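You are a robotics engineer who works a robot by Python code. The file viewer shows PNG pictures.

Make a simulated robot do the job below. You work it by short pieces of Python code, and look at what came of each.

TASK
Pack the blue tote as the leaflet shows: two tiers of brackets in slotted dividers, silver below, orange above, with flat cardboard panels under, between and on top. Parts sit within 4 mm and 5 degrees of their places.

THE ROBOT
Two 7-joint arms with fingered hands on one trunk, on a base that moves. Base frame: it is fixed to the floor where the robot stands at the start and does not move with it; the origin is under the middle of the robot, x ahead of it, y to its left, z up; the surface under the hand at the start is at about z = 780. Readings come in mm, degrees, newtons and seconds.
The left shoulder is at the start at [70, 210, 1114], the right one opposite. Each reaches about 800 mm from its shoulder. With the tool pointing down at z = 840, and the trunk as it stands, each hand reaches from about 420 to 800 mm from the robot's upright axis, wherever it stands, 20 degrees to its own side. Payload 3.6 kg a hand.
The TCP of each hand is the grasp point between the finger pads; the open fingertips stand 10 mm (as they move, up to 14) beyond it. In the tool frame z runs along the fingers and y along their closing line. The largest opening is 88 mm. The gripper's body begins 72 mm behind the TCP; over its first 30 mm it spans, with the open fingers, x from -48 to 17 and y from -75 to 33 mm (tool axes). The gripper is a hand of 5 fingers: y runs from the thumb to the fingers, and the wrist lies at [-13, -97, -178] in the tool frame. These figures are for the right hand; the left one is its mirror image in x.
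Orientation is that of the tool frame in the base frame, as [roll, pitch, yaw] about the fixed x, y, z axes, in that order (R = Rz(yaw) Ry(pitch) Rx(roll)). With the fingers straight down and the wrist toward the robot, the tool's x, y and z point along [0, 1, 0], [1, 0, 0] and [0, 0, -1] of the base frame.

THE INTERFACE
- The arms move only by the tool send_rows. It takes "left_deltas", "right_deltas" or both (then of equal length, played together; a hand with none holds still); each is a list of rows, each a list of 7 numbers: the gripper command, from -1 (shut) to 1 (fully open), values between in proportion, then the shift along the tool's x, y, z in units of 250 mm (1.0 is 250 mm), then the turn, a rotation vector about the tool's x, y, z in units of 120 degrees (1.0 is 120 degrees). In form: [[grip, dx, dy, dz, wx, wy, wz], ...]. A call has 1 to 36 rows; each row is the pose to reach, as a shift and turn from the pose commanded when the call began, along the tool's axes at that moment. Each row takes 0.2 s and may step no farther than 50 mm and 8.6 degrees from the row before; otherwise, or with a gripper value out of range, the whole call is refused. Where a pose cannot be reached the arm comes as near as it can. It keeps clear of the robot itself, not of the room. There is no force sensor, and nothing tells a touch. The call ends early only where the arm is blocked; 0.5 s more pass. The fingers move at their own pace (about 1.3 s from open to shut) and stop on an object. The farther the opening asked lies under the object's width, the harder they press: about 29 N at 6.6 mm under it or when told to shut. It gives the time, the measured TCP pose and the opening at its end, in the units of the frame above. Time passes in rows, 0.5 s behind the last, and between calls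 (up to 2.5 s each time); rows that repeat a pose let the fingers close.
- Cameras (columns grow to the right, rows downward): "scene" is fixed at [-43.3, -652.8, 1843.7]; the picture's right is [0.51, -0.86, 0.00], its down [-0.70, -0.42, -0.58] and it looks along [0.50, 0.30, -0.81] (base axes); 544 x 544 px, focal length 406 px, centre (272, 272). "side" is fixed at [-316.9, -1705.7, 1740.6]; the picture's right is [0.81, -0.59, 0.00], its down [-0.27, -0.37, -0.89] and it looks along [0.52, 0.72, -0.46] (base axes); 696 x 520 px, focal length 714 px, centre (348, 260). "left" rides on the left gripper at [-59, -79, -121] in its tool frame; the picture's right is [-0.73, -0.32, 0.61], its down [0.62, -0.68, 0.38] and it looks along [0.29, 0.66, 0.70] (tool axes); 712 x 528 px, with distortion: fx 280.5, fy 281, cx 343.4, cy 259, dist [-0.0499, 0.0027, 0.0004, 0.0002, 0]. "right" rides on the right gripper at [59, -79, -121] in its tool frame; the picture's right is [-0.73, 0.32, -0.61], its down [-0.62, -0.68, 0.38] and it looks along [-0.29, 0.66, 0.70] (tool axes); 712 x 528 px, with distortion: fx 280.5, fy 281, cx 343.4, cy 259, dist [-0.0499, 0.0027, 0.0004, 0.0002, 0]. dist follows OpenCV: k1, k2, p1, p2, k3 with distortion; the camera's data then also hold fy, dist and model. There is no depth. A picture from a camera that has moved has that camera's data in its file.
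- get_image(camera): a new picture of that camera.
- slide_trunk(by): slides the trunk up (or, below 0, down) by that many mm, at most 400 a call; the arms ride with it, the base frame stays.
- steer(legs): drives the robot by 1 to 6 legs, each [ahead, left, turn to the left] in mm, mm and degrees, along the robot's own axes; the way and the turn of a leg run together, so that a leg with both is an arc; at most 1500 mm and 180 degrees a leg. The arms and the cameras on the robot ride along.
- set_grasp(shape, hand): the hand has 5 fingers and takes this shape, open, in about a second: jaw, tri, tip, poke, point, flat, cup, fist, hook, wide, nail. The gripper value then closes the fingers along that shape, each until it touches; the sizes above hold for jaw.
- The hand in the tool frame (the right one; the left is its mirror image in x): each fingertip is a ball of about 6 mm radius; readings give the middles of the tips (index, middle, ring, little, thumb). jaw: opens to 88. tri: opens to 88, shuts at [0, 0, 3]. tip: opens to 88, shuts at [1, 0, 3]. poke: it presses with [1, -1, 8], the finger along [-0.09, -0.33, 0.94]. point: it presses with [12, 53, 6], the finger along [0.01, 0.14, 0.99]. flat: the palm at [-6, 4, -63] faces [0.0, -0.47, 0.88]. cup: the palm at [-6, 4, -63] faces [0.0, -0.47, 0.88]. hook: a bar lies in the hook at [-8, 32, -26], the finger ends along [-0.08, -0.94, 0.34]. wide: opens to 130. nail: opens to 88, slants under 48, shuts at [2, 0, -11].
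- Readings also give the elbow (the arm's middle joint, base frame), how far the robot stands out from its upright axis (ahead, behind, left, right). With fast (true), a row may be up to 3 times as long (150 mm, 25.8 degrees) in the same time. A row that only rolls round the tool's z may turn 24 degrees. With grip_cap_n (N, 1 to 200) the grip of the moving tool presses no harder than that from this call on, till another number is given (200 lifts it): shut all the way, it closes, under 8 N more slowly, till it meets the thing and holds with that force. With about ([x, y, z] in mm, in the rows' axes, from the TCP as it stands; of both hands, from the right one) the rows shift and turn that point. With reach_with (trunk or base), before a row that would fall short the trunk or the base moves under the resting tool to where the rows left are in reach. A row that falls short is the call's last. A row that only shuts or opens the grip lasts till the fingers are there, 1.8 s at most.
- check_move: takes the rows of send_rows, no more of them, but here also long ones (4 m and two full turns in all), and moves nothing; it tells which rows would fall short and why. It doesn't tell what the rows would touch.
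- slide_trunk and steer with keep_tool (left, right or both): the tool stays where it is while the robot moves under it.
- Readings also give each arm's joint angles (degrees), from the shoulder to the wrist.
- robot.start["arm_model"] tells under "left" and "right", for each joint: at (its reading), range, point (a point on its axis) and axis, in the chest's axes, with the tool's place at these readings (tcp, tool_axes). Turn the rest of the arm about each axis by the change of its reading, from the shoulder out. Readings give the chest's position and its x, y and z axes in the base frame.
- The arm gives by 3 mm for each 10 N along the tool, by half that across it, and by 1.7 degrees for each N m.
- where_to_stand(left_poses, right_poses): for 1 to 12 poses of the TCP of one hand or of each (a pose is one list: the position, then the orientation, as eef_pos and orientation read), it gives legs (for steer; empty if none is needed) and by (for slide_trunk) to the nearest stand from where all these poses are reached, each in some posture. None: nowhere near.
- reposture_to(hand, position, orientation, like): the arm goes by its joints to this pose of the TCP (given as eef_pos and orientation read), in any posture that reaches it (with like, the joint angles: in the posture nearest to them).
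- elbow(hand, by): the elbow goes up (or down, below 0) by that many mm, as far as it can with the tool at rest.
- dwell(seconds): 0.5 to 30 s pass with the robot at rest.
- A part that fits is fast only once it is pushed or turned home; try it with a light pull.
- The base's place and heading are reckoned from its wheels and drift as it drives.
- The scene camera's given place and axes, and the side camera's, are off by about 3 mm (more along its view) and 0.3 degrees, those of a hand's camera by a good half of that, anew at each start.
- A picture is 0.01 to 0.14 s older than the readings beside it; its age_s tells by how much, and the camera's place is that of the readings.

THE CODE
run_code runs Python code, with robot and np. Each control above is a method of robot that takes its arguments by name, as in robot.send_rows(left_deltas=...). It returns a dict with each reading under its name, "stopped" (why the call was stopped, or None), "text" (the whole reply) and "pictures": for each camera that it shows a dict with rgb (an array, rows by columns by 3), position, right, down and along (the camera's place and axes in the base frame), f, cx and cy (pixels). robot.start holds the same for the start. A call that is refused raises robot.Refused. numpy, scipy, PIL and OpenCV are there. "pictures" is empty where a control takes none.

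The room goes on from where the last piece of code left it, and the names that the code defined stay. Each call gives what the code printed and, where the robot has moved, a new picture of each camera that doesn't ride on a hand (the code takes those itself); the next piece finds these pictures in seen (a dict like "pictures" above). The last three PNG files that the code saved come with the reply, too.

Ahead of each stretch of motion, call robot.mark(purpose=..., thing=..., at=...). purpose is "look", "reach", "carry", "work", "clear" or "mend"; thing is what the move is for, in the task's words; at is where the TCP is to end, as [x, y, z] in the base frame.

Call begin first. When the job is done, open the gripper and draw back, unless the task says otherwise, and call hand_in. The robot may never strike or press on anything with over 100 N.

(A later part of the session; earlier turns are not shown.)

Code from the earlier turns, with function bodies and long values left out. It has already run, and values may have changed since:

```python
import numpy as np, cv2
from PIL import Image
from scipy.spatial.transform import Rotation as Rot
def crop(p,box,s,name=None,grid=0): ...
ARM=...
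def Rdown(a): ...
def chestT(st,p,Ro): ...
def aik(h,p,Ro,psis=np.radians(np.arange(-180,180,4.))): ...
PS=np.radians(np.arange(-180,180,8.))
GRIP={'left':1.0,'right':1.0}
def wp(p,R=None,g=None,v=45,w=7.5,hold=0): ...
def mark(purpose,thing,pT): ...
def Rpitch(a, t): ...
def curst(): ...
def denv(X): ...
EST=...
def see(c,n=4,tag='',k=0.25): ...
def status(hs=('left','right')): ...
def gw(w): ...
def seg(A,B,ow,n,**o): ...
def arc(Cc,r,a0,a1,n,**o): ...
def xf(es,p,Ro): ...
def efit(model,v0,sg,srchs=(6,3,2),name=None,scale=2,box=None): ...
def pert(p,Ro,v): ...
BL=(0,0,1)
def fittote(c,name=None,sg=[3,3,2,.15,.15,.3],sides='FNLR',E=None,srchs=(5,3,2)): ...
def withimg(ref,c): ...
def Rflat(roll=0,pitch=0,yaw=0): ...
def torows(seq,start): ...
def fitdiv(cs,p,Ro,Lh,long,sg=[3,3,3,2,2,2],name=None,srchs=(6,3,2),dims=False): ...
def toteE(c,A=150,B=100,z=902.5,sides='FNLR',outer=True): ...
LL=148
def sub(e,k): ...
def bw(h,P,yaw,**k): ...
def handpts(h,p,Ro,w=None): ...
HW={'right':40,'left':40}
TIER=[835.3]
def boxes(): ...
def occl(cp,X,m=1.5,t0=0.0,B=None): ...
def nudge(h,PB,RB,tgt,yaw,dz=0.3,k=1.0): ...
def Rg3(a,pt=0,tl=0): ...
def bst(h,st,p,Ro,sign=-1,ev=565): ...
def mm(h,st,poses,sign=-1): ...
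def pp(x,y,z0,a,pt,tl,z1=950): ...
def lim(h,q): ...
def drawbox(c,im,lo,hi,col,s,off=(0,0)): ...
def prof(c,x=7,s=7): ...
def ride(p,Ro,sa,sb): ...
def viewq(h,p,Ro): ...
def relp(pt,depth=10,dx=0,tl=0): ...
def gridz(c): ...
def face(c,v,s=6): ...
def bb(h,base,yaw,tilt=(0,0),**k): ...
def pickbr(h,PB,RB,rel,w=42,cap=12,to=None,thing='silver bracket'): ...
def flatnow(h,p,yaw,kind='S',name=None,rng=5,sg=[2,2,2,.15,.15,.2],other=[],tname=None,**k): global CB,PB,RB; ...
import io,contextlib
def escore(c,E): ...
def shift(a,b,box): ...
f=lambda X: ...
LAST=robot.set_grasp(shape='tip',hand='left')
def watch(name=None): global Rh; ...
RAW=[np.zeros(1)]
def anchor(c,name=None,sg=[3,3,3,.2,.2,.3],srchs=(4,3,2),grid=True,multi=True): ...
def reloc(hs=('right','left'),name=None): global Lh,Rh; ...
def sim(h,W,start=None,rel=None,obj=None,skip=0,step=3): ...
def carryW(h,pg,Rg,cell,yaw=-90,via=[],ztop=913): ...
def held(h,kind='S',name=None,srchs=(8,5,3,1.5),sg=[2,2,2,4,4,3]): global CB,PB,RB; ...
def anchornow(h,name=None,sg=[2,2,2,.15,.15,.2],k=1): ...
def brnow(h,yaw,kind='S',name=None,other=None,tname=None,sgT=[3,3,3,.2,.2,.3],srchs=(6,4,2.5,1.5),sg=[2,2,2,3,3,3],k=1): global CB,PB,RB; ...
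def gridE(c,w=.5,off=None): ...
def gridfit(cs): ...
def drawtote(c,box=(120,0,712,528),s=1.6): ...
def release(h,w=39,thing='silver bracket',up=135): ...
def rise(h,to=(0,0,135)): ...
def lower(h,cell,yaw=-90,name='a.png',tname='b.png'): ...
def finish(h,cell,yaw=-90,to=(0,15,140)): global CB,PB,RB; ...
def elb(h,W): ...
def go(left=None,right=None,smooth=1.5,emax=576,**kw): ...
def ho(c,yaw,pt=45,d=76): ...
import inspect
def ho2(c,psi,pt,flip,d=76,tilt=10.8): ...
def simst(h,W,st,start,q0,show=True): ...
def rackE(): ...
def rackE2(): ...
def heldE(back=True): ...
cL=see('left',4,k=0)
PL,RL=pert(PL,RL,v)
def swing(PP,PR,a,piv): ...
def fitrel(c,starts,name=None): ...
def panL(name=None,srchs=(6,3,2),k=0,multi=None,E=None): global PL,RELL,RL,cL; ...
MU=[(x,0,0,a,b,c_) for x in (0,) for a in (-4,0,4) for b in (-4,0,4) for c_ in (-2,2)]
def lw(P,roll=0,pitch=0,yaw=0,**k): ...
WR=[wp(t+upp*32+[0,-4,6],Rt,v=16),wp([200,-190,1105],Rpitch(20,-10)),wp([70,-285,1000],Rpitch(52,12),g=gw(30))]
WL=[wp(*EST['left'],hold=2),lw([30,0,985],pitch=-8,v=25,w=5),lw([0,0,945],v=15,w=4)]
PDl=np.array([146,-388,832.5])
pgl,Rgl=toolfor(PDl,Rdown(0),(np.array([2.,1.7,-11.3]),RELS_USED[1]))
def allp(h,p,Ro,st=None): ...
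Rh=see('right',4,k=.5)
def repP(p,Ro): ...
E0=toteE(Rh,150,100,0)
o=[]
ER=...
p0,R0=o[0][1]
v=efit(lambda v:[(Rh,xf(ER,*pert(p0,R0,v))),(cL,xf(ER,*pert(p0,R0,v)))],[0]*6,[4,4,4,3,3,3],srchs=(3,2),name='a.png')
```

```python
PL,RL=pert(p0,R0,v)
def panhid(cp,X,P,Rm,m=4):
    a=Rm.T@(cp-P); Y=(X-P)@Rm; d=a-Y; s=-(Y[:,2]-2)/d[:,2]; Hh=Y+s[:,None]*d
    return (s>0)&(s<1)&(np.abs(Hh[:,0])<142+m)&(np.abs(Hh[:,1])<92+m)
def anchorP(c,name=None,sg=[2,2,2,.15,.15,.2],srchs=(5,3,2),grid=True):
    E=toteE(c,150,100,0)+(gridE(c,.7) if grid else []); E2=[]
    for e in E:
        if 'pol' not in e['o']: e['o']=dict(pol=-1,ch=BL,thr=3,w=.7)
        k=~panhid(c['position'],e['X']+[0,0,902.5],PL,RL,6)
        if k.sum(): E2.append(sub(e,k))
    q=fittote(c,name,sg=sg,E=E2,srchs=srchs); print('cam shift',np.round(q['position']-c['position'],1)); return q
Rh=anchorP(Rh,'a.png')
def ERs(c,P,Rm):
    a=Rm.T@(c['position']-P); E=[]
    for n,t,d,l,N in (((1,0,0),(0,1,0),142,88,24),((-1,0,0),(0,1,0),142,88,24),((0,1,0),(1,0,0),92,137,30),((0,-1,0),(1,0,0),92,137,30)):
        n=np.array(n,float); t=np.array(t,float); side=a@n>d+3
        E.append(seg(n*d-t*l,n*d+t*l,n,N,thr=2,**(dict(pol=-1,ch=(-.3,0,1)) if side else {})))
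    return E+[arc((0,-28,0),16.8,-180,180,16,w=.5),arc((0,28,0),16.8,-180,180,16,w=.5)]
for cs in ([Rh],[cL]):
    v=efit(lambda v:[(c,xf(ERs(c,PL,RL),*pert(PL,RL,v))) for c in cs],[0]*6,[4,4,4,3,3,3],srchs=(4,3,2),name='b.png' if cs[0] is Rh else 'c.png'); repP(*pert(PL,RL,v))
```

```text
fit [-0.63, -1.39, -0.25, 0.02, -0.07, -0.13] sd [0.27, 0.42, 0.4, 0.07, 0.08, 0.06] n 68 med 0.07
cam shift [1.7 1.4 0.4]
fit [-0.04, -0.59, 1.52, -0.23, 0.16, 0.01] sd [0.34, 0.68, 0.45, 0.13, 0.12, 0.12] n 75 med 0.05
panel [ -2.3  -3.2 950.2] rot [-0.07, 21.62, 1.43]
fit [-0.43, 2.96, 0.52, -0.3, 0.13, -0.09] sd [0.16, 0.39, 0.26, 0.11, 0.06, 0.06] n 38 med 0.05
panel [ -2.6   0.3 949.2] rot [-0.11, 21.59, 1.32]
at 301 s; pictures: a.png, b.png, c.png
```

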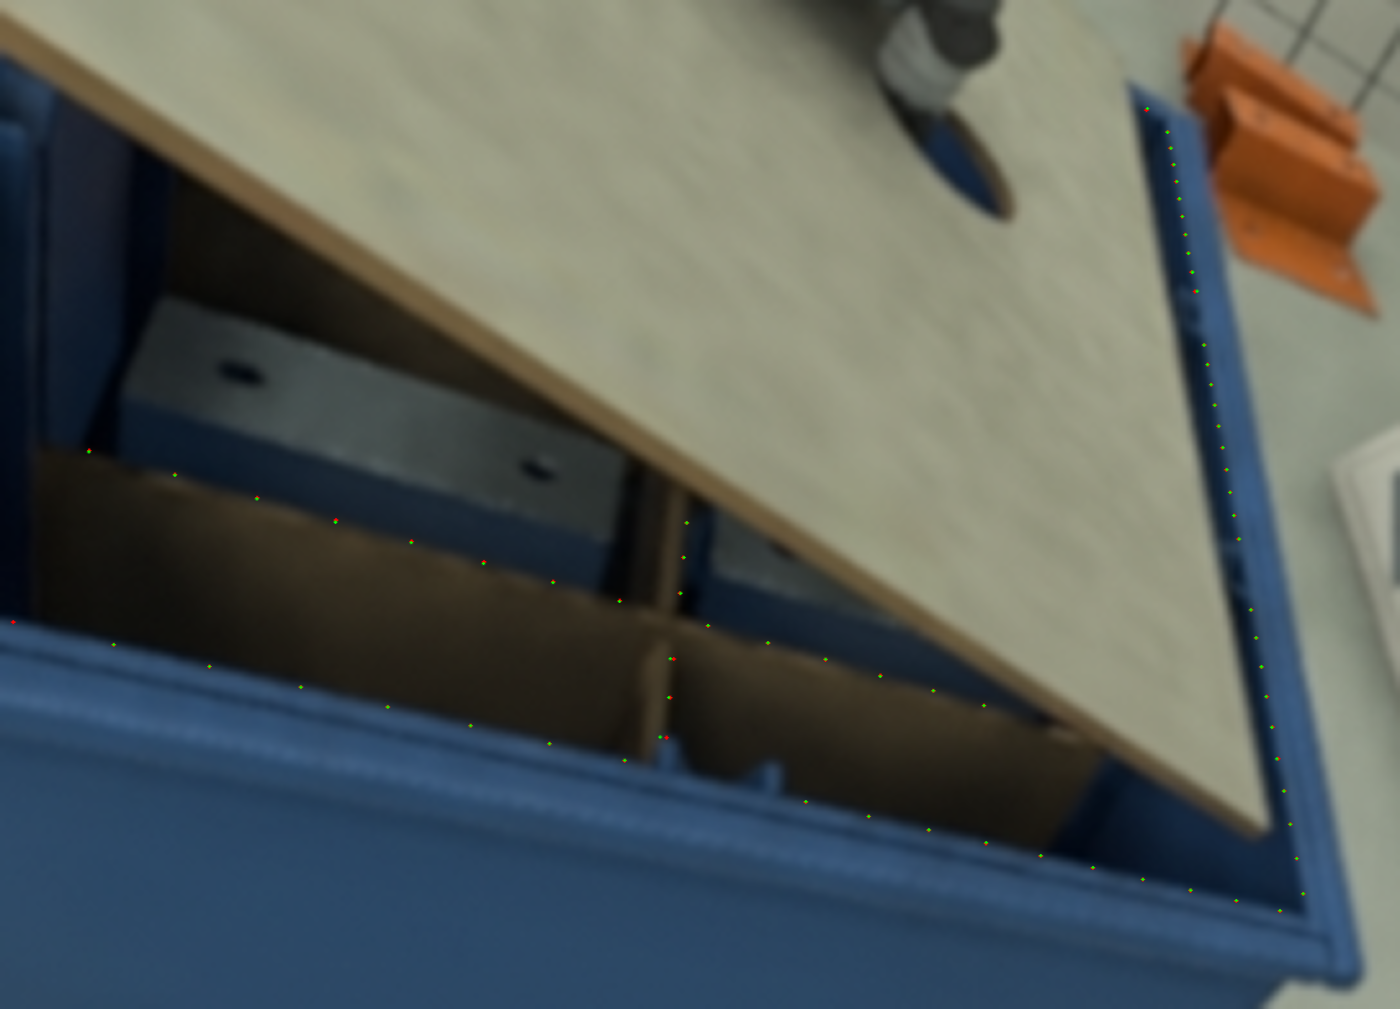

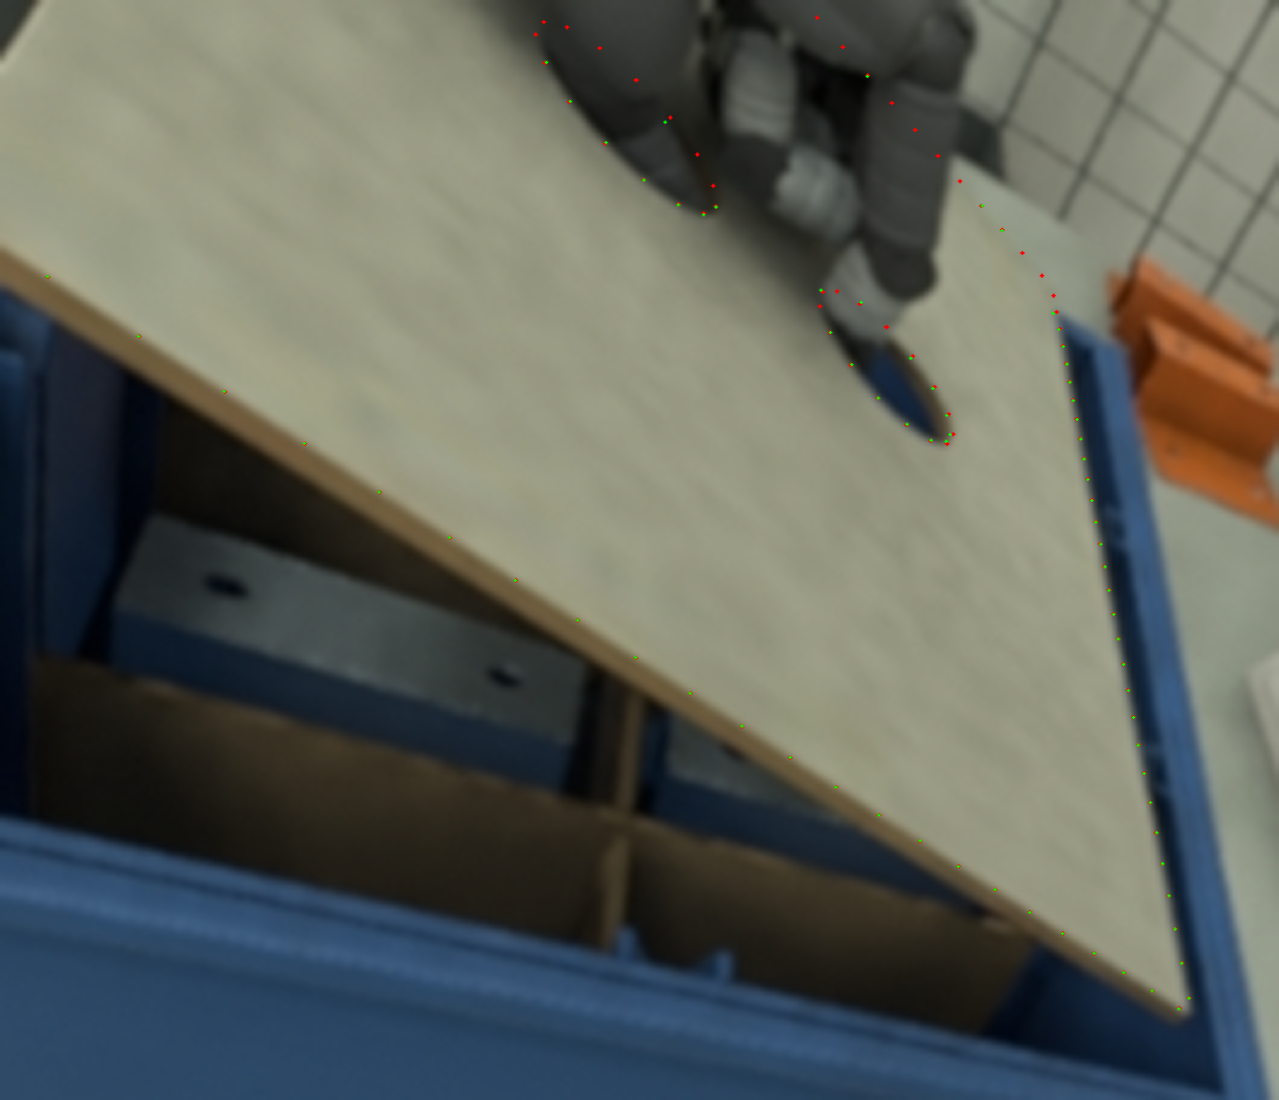

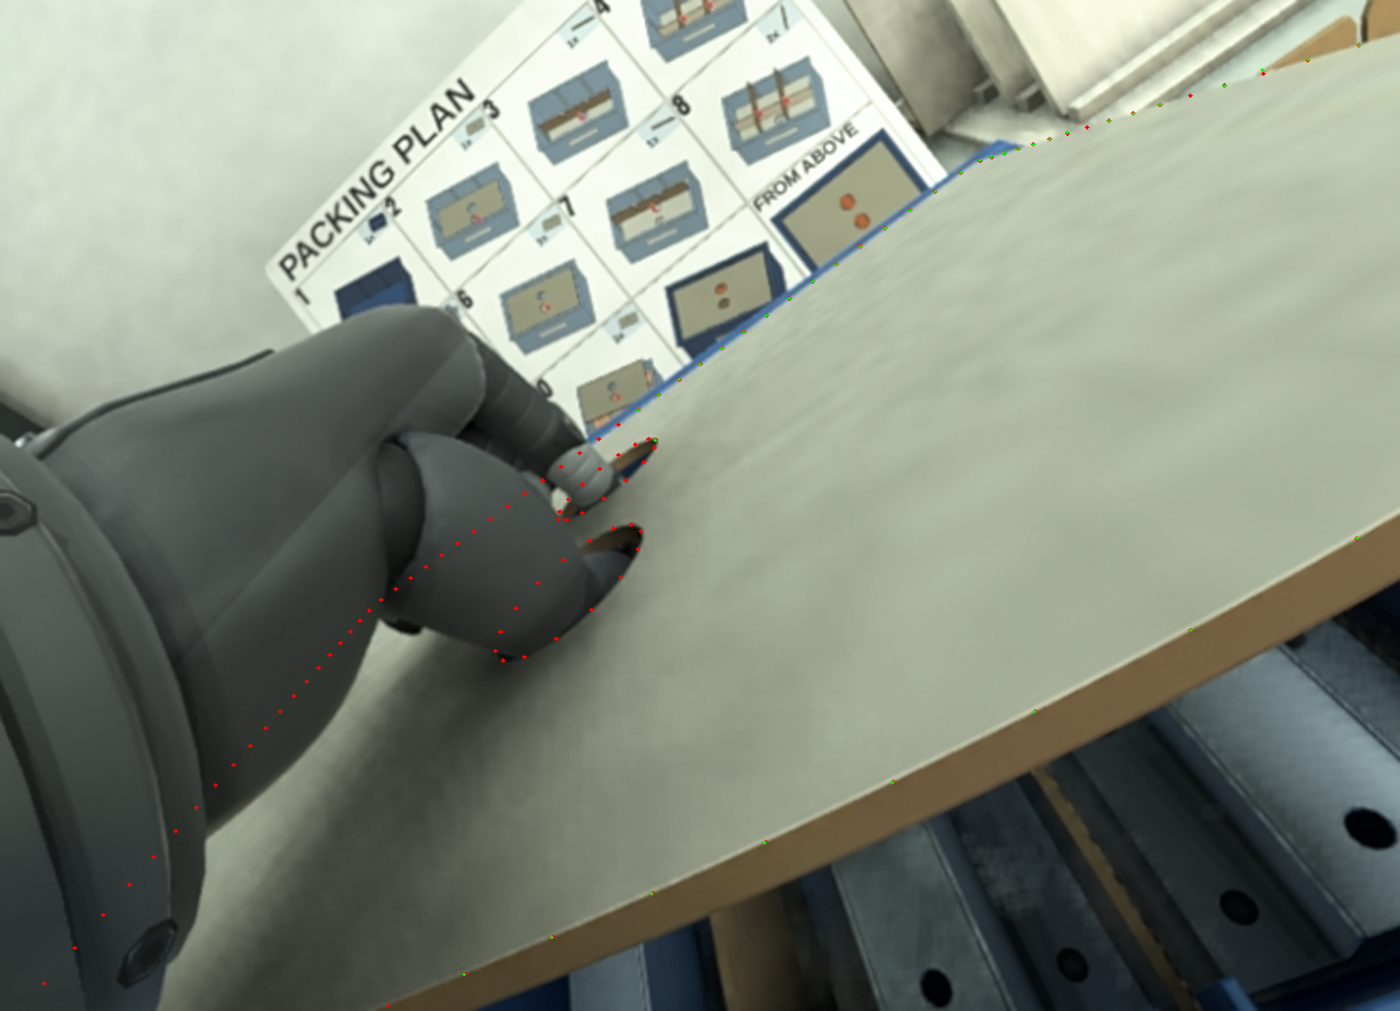

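```python
PL=np.array([-2.4,-1.5,949.6]); RL=Rflat(-0.1,21.6,0); RL=Rot.from_rotvec(np.radians([-.1,21.6,1.38])).as_matrix()@Rdown(180)
t,Rt=EST['left']; RELL=(Rt.T@(PL-t),Rt.T@RL)
w=lw([0.5,0,916],pitch=21.6,v=9,w=2)
mark('carry','middle cardboard panel',[0,0,840])
go(left=[w],k=0)
def panboth(name='a.png',srchs=(8,4,3,2)):
    global PL,RL,Rh,cL,RELL
    t,Rt=EST['left']; PL,RL=t+Rt@RELL[0],Rt@RELL[1]
    Rh=withimg(Rh,see('right',5,k=0)); cL=see('left',4,k=0)
    v=efit(lambda v:[(Rh,xf(ERs(Rh,PL,RL),*pert(PL,RL,v)))],[0]*6,[3,3,3,3,3,3],srchs=srchs,name=name); pR=pert(PL,RL,v); repP(*pR)
    v=efit(lambda v:[(cL,xf(ERs(cL,*pR),*pert(*pR,v)))],[0]*6,[3,3,3,1,1,1],srchs=srchs[1:],name='b.png'); pl=pert(*pR,v); repP(*pl)
    PL,RL=pR; return pR,pl
pR,pl=panboth()
```

```text
left est [  6.1   0.6 894.5] read-est [1.3 0.2 1.2] [-0.01, -0.03, 0.27] w 6.4 q [-26, 17, -55, 112, -61, -55, 77] elb [-297.  263. 1102.]
t 302.8 chest [-237.  -15. 1380.] stopped None
fit [1.1, 0.47, 0.55, 2.0, 2.02, -0.75] sd [0.08, 0.39, 0.29, 0.06, 0.12, 0.07] n 88 med 0.06
panel [  1.6   0.5 916.5] rot [2.12, 23.61, -0.36]
fit [-1.56, 1.14, -1.03, -0.11, -0.17, -0.3] sd [1.37, 0.61, 0.64, 0.23, 0.17, 0.38] n 32 med 0.06
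panel [  0.    1.6 915.5] rot [2.07, 23.44, -0.68]
at 303 s; pictures: scene, side, a.png, b.png
```

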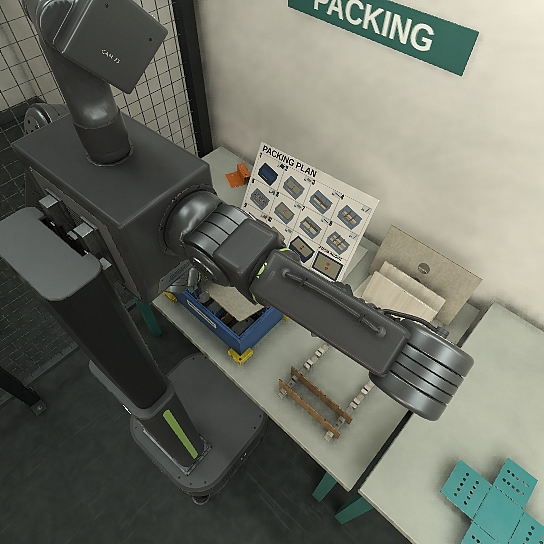

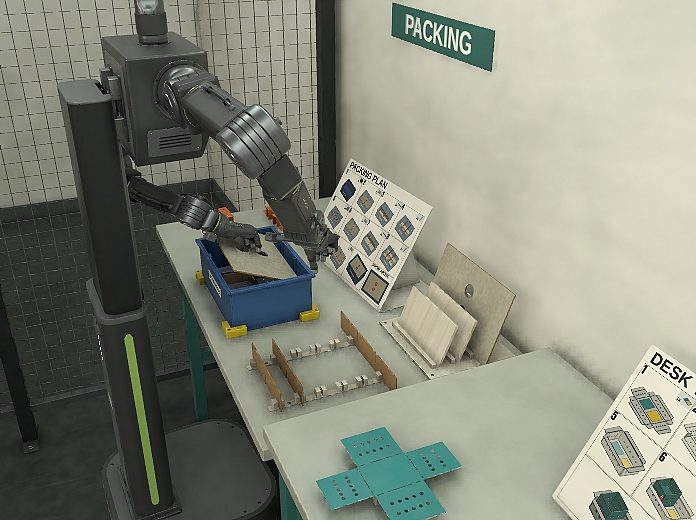

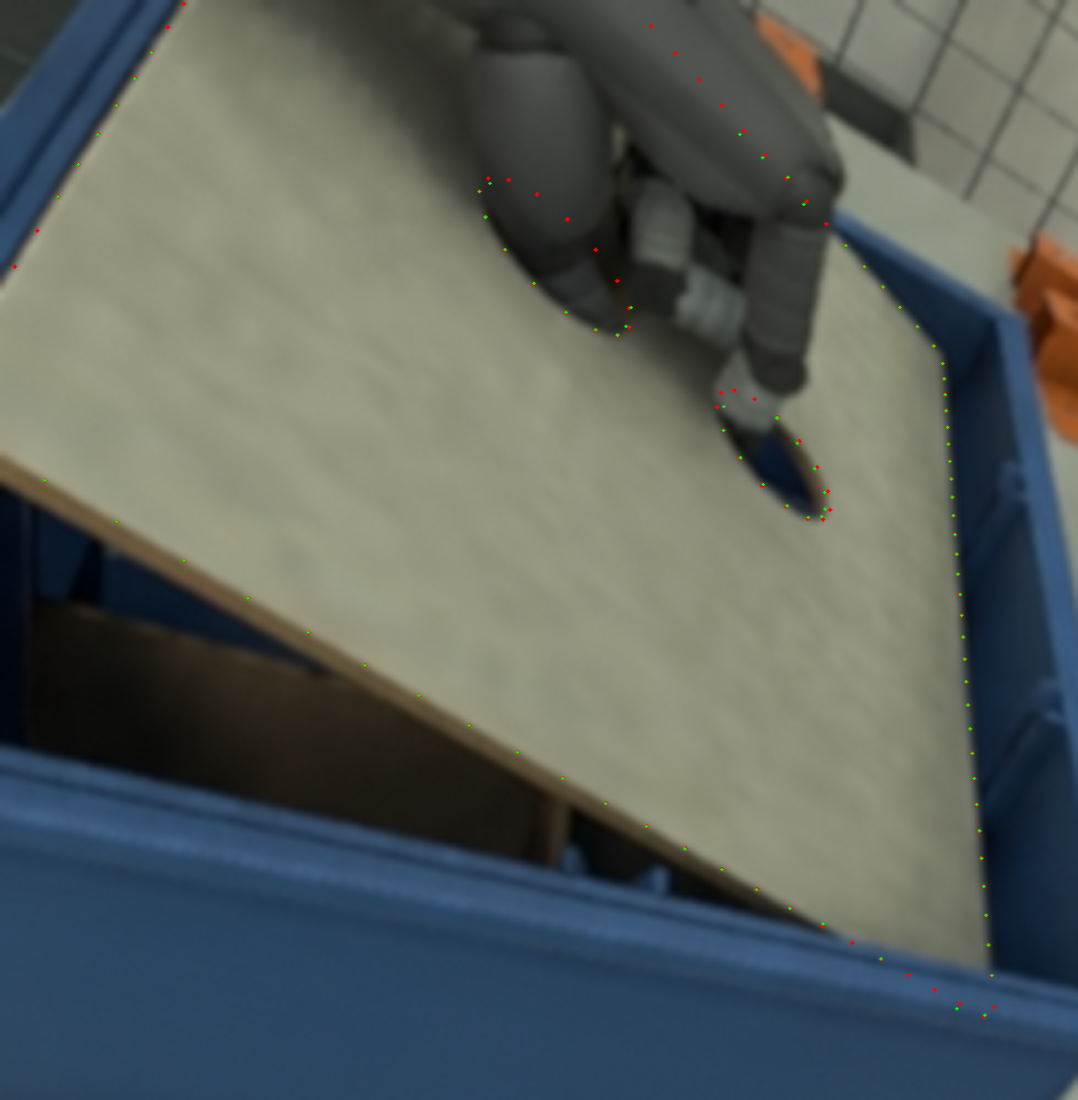

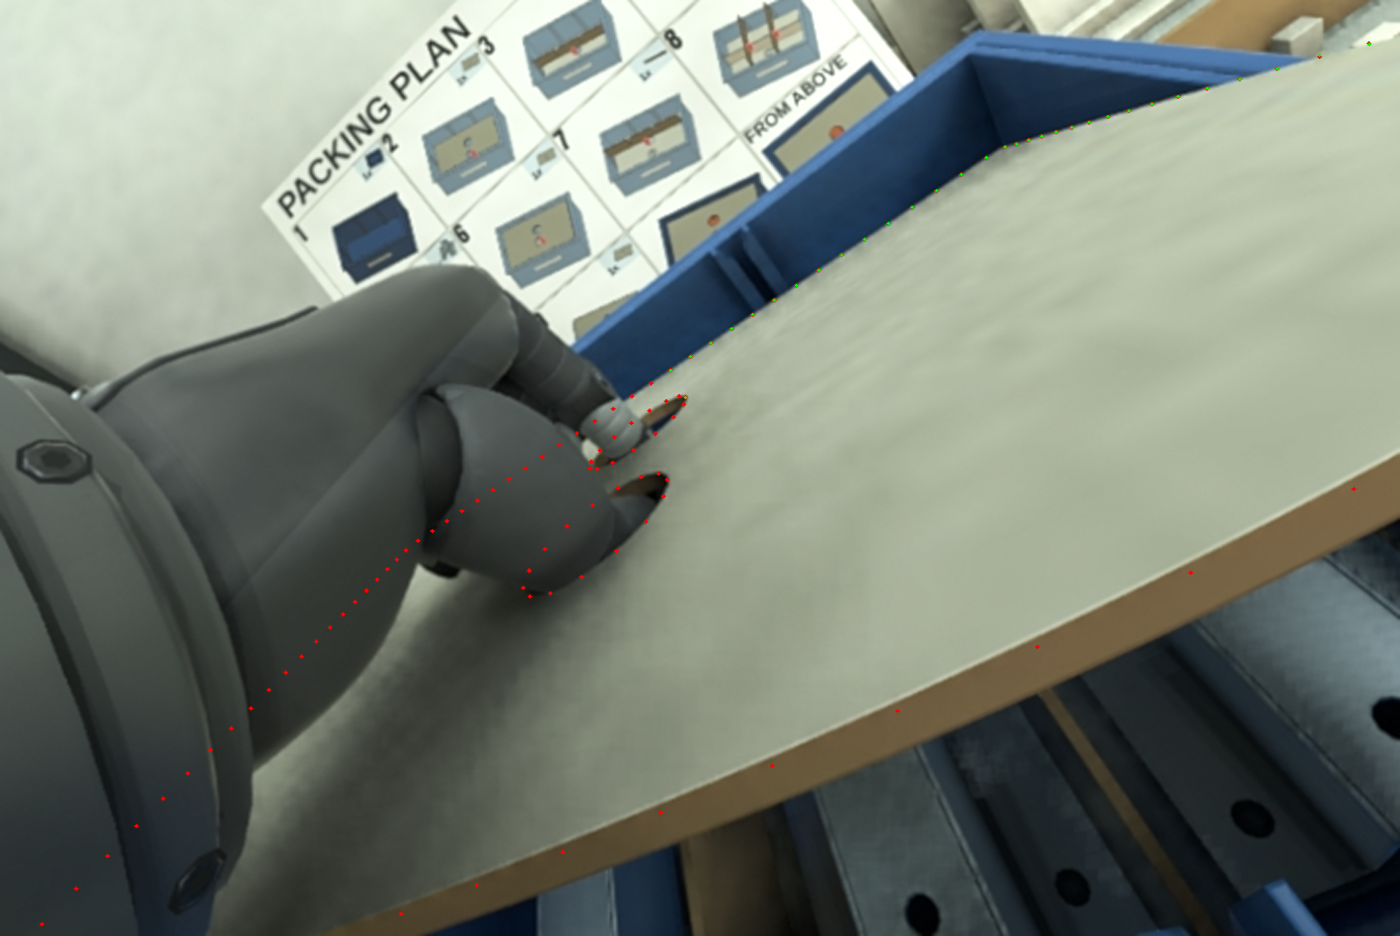

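```python
PL=PL+[-.3,.5,0]
t,Rt=EST['left']; RELL=(Rt.T@(PL-t),Rt.T@RL)
w1=lw([0.5,0,911],pitch=23.6,v=4,w=1.2); w2=lw([0.5,0,880],pitch=23.6,v=7,w=2)
print(w2['p'],np.round(np.degrees(Rot.from_matrix(w2['R']@Rdown(0).T).as_rotvec()),1))
go(left=[w1,w2],k=0)
def ERs(c,P,Rm):
    a=Rm.T@(c['position']-P); E=[]
    for n,t,d,l,N in (((1,0,0),(0,1,0),142,88,24),((-1,0,0),(0,1,0),142,88,24),((0,1,0),(1,0,0),92,137,30),((0,-1,0),(1,0,0),92,137,30)):
        n=np.array(n,float); t=np.array(t,float); side=a@n>d+3
        E.append(seg(n*d-t*l,n*d+t*l,n,N,thr=2,**(dict(pol=-1,ch=(0,.3,1)) if side else {})))
    E+=[arc((0,-28,0),16.8,-180,180,16,w=.5),arc((0,28,0),16.8,-180,180,16,w=.5)]
    o=[]
    for e in E:
        k=~occl(c['position'],P+e['X']@Rm.T,m=1.5,t0=.01,B=boxes()[:4])
        if k.sum(): o.append(sub(e,k))
    return o
pR,pl=panboth()
```

```text
[  5.3  -1.1 858. ] [ -6.8 -16.    1.8]
left est [  5.3  -1.1 858. ] read-est [ 2.  -1.   1.1] [0.07, 0.07, 0.07] w 5.1 q [-25, 16, -54, 103, -64, -50, 85] elb [-291.  254. 1098.]
t 304.7 chest [-237.  -16. 1380.] stopped None
fit [0.69, 0.65, -0.27, 0.16, 1.13, -3.47] sd [0.08, 0.64, 0.41, 0.06, 0.21, 0.07] n 82 med 0.08
panel [  1.2   0.7 879.7] rot [0.87, 24.72, -3.39]
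fit [-2.28, 0.08, 0.05, -0.06, 0.59, -0.3] sd [0.14, 0.36, 0.25, 0.11, 0.05, 0.06] n 41 med 0.05
panel [ -1.1   0.7 879.8] rot [0.86, 25.3, -3.7]
at 305 s; pictures: scene, side, a.png, b.png
```

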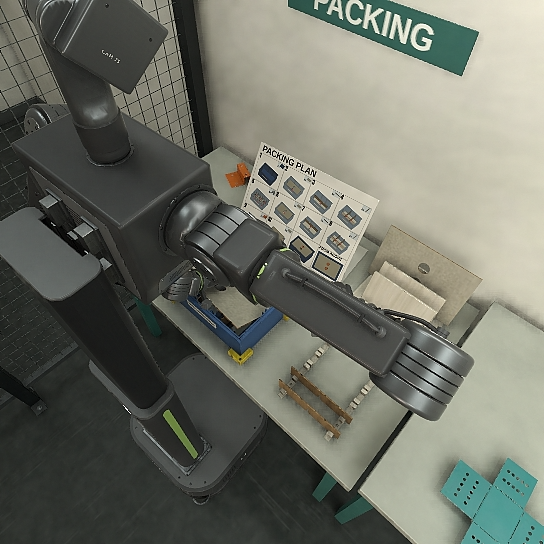

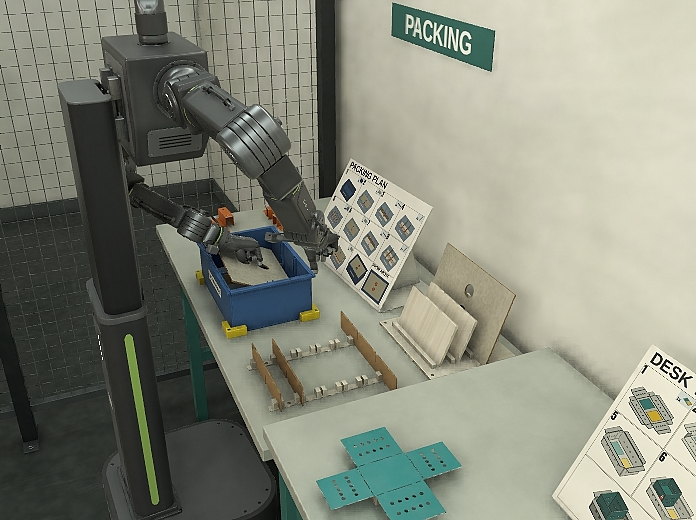

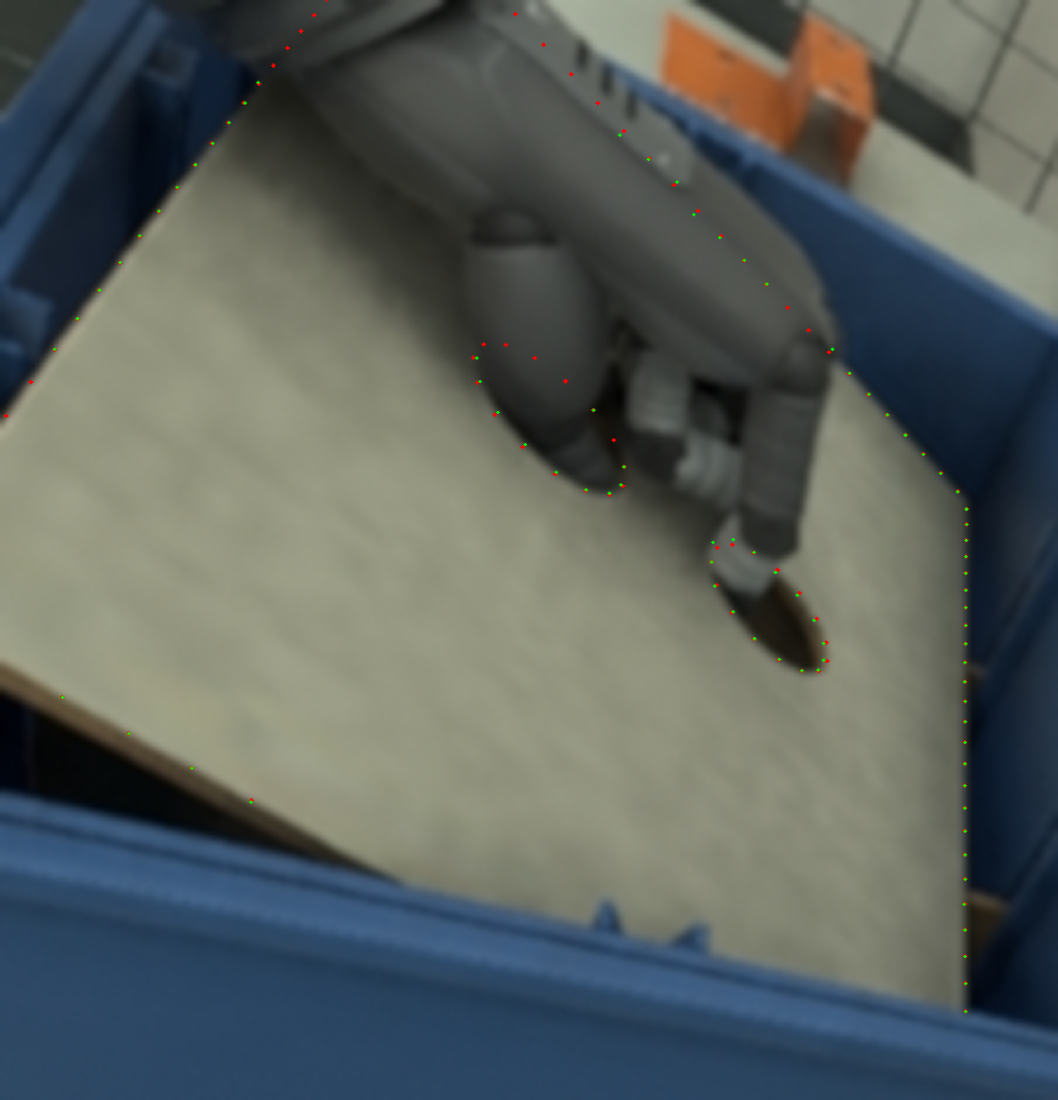

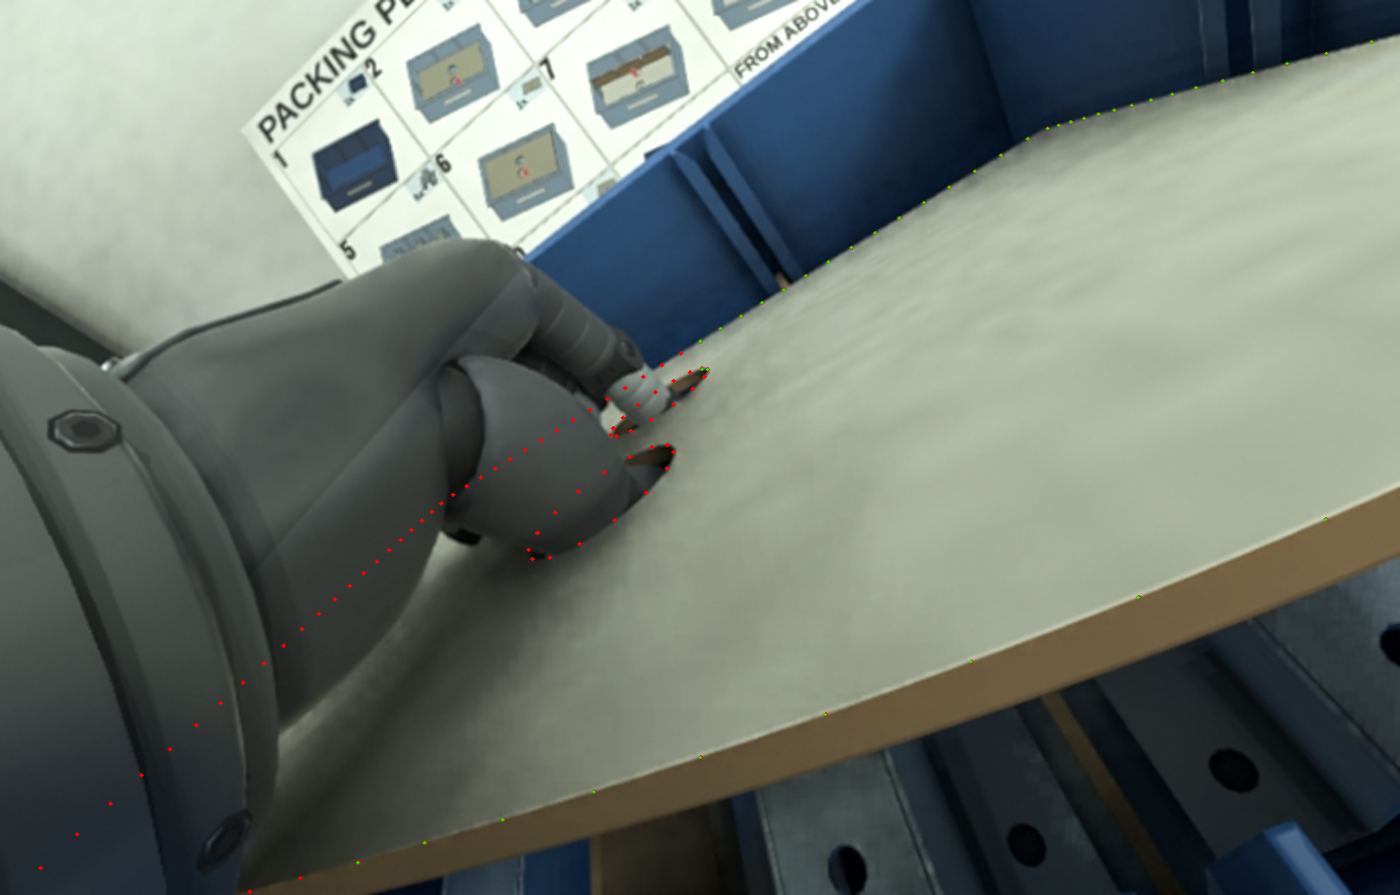

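```python
t,Rt=EST['left']; print(np.degrees(np.arctan2(RL[0,0],-RL[1,0])))
def Rh_(roll,pitch,yaw): return Rot.from_rotvec([0,0,np.radians(yaw)]).as_matrix()@Rot.from_rotvec(np.radians([roll,-pitch,0])).as_matrix()@Rdown(0)
print(np.round(np.degrees(Rot.from_matrix(Rt@Rh_(-7,16,.8).T).as_rotvec()),1))
S=[((4.8,-1.2,856),(-7,15.5,2.4),None),((4.3,-1.2,853),(-6.5,15,3.5),4),((3.6,-1.1,850),(-6,14,3.5),7.5),((3,-1,848),(-5,13,3.2),11),((2.4,-.8,846),(-4,11.5,2.6),14.5),((1.8,-.6,844),(-3,10,2),18),((1.3,-.5,842),(-2,8.5,1.5),21.5),((1,-.4,841),(-1,7,1),25),((.5,-.3,841),(0,6,.5),30),((0,-.3,841),(0,6,.5),36)]
seq=[(np.array(p,float),Rh_(*a),-1 if g is None else gw(g)) for p,a,g in S]
LAST=robot.send_rows(left_deltas=torows(seq,EST['left'])); GRIP['left']=seq[-1][2]; EST['left']=seq[-1][:2]; status(['left']); print(LAST['left_fingertips'])
RELL=(EST['left'][1].T@(np.array([0,0,841.2])-EST['left'][0]),EST['left'][1].T@Rflat())
pR,pl=panboth()
```

```text
-3.4708940908237635
[-0.1  0.1  1. ]
left est [  0.   -0.3 841. ] read-est [0.9 0.  2.3] [-0.1, -0.0, 0.19] w 33.9 q [-23, 12, -53, 103, -52, -57, 69] elb [-279.  241. 1091.]
t 307.2 chest [-237.  -16. 1380.] stopped None
[[0.0, 24.3, 3.6], [8.2, -3.2, -40.1], [21.3, -5.7, -46.5], [29.3, -7.5, -51.6], [0.1, -23.7, 2.8]]
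fit [1.84, -0.7, 0.42, 0.14, -0.07, 0.08] sd [0.08, 0.38, 0.19, 0.09, 0.13, 0.05] n 94 med 0.09
panel [  1.8  -0.7 841.6] rot [0.14, -0.07, 0.08]
fit [-0.34, 0.83, -2.12, -0.02, 0.01, -0.36] sd [0.05, 0.09, 0.05, 0.04, 0.06, 0.05] n 72 med 0.05
panel [  1.5   0.1 839.5] rot [0.12, -0.05, -0.28]
at 307 s; pictures: scene, side, a.png, b.png
```

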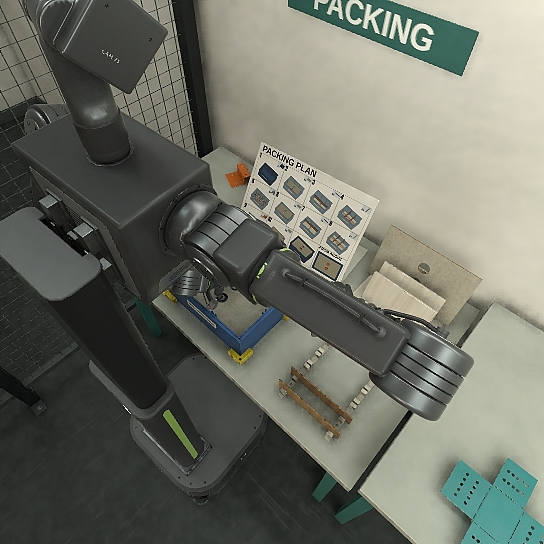

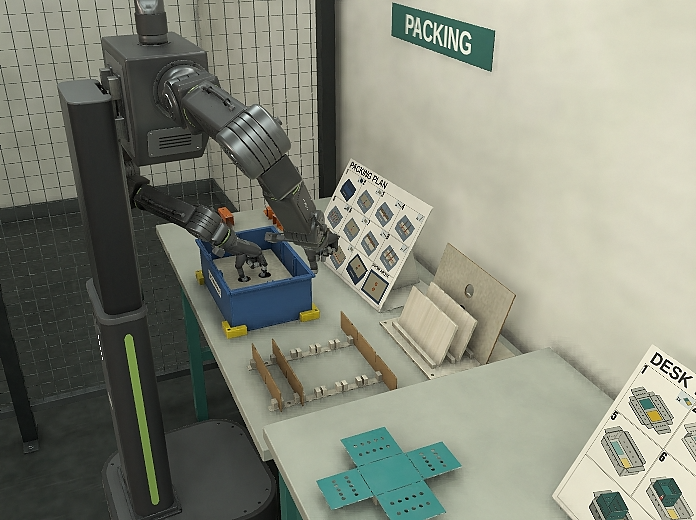

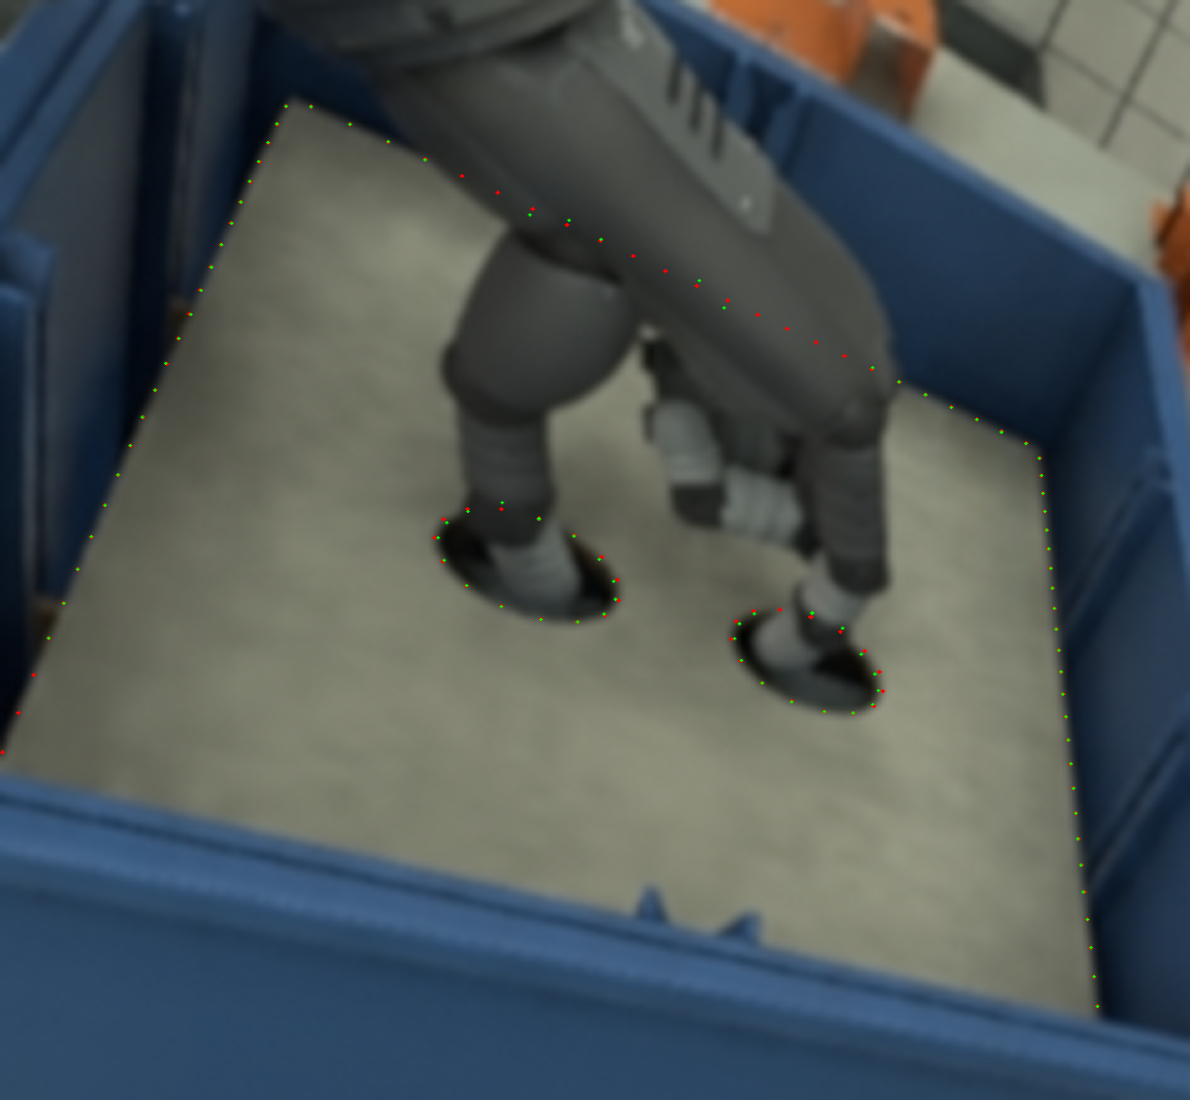

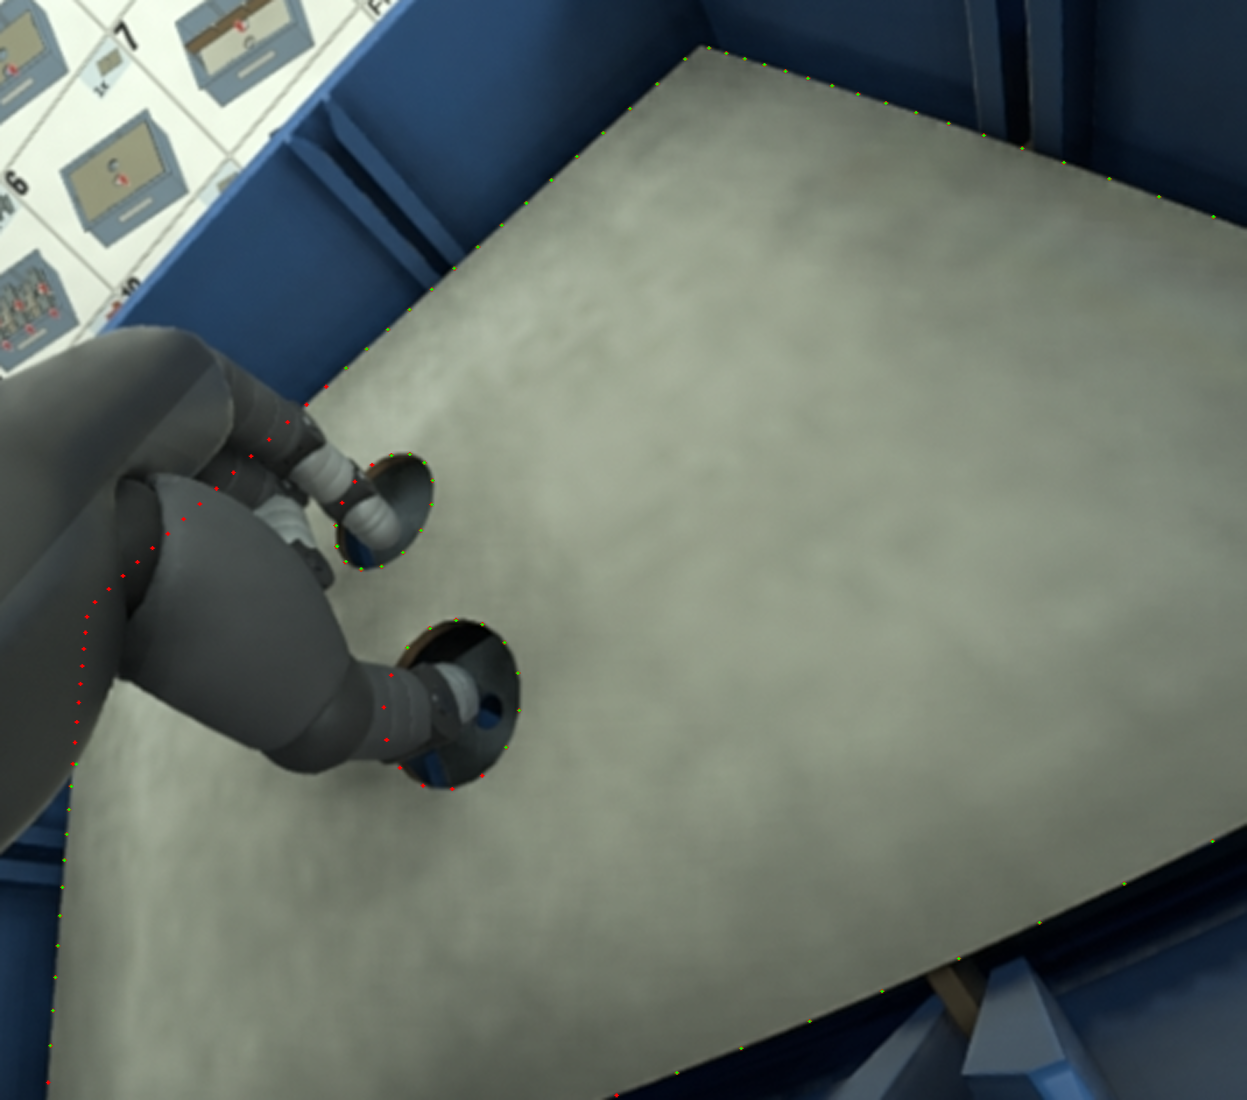

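```python
TIER[0]=0; FLOOR=841.3
for p in [(20,275,1000),(40,260,990),(0,250,990),(60,280,1000)]:
    for a,pt in [(-50,12),(-65,12),(-80,10)]:
        print(p,a,pt,viewq('left',np.array(p,float),Rpitch(a,pt)),round(bst('left',curst(),np.array(p,float),Rpitch(a,pt),-1)[1]))
HW['left']=38; HW['right']=30
WL=[wp([1,0,862],g=gw(38),v=14),wp([5,20,935],Rpitch(-5,6)),wp([40,260,990],Rpitch(-65,12))]
sim('left',WL)
WR=[wp(pgl+[0,0,55],Rgl,g=gw(30))]
sim('right',WR)
cq=anchor(see('right',4,k=0),grid=False,multi=False)
PDl,RDl=fitdiv([cq],PDl,Rdown(0),LL,True,sg=[3,3,.7,.7,.7,1.5],name='a.png'); print(PDl)
```

```text
(20, 275, 1000) -50 12 .############## 17
(20, 275, 1000) -65 12 ############### 22
(20, 275, 1000) -80 10 ############### 25
(40, 260, 990) -50 12 .############## 18
(40, 260, 990) -65 12 ############### 23
(40, 260, 990) -80 10 ############### 27
(0, 250, 990) -50 12 ############### 13
(0, 250, 990) -65 12 ############### 18
(0, 250, 990) -80 10 #######.####### 21
(60, 280, 1000) -50 12 .#.############ 21
(60, 280, 1000) -65 12 ############### 27
(60, 280, 1000) -80 10 ############### 31
13 rows; min margin 8 j 4 err 0.3 elbow v 506 237 end q [66, 89, -119, 121, 144, -16, -103]
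  hand {'tote': (30, 0, 12)}
   left hand would fall short: row 12 (row 12: the arm can't take that pose from this posture; short by 24.0 mm and 6.0 degrees; another posture of the a
9 rows; min margin 20 j 4 err 0.2 elbow v -505 -527 end q [18, 74, -80, 100, 140, 33, -54]
  hand {'div': (31, 8, 0)}
   every row is in reach
anchor scores [51] shift [ 2.3  1.  -0.9]
fit [-1.09, 2.9, -0.17, 0.16, -1.2, -0.38] sd [0.33, 0.48, 0.46, 0.36, 0.19, 0.23] n 51 med 0.07
fit [-0.87, 3.18, -0.0, 0.18, -0.2, -0.39] sd [0.33, 0.48, 0.45, 0.35, 0.19, 0.24] n 51 med 0.06
[ 145.1 -384.8  832.5]
at 307 s; pictures: scene, side, a.png
```

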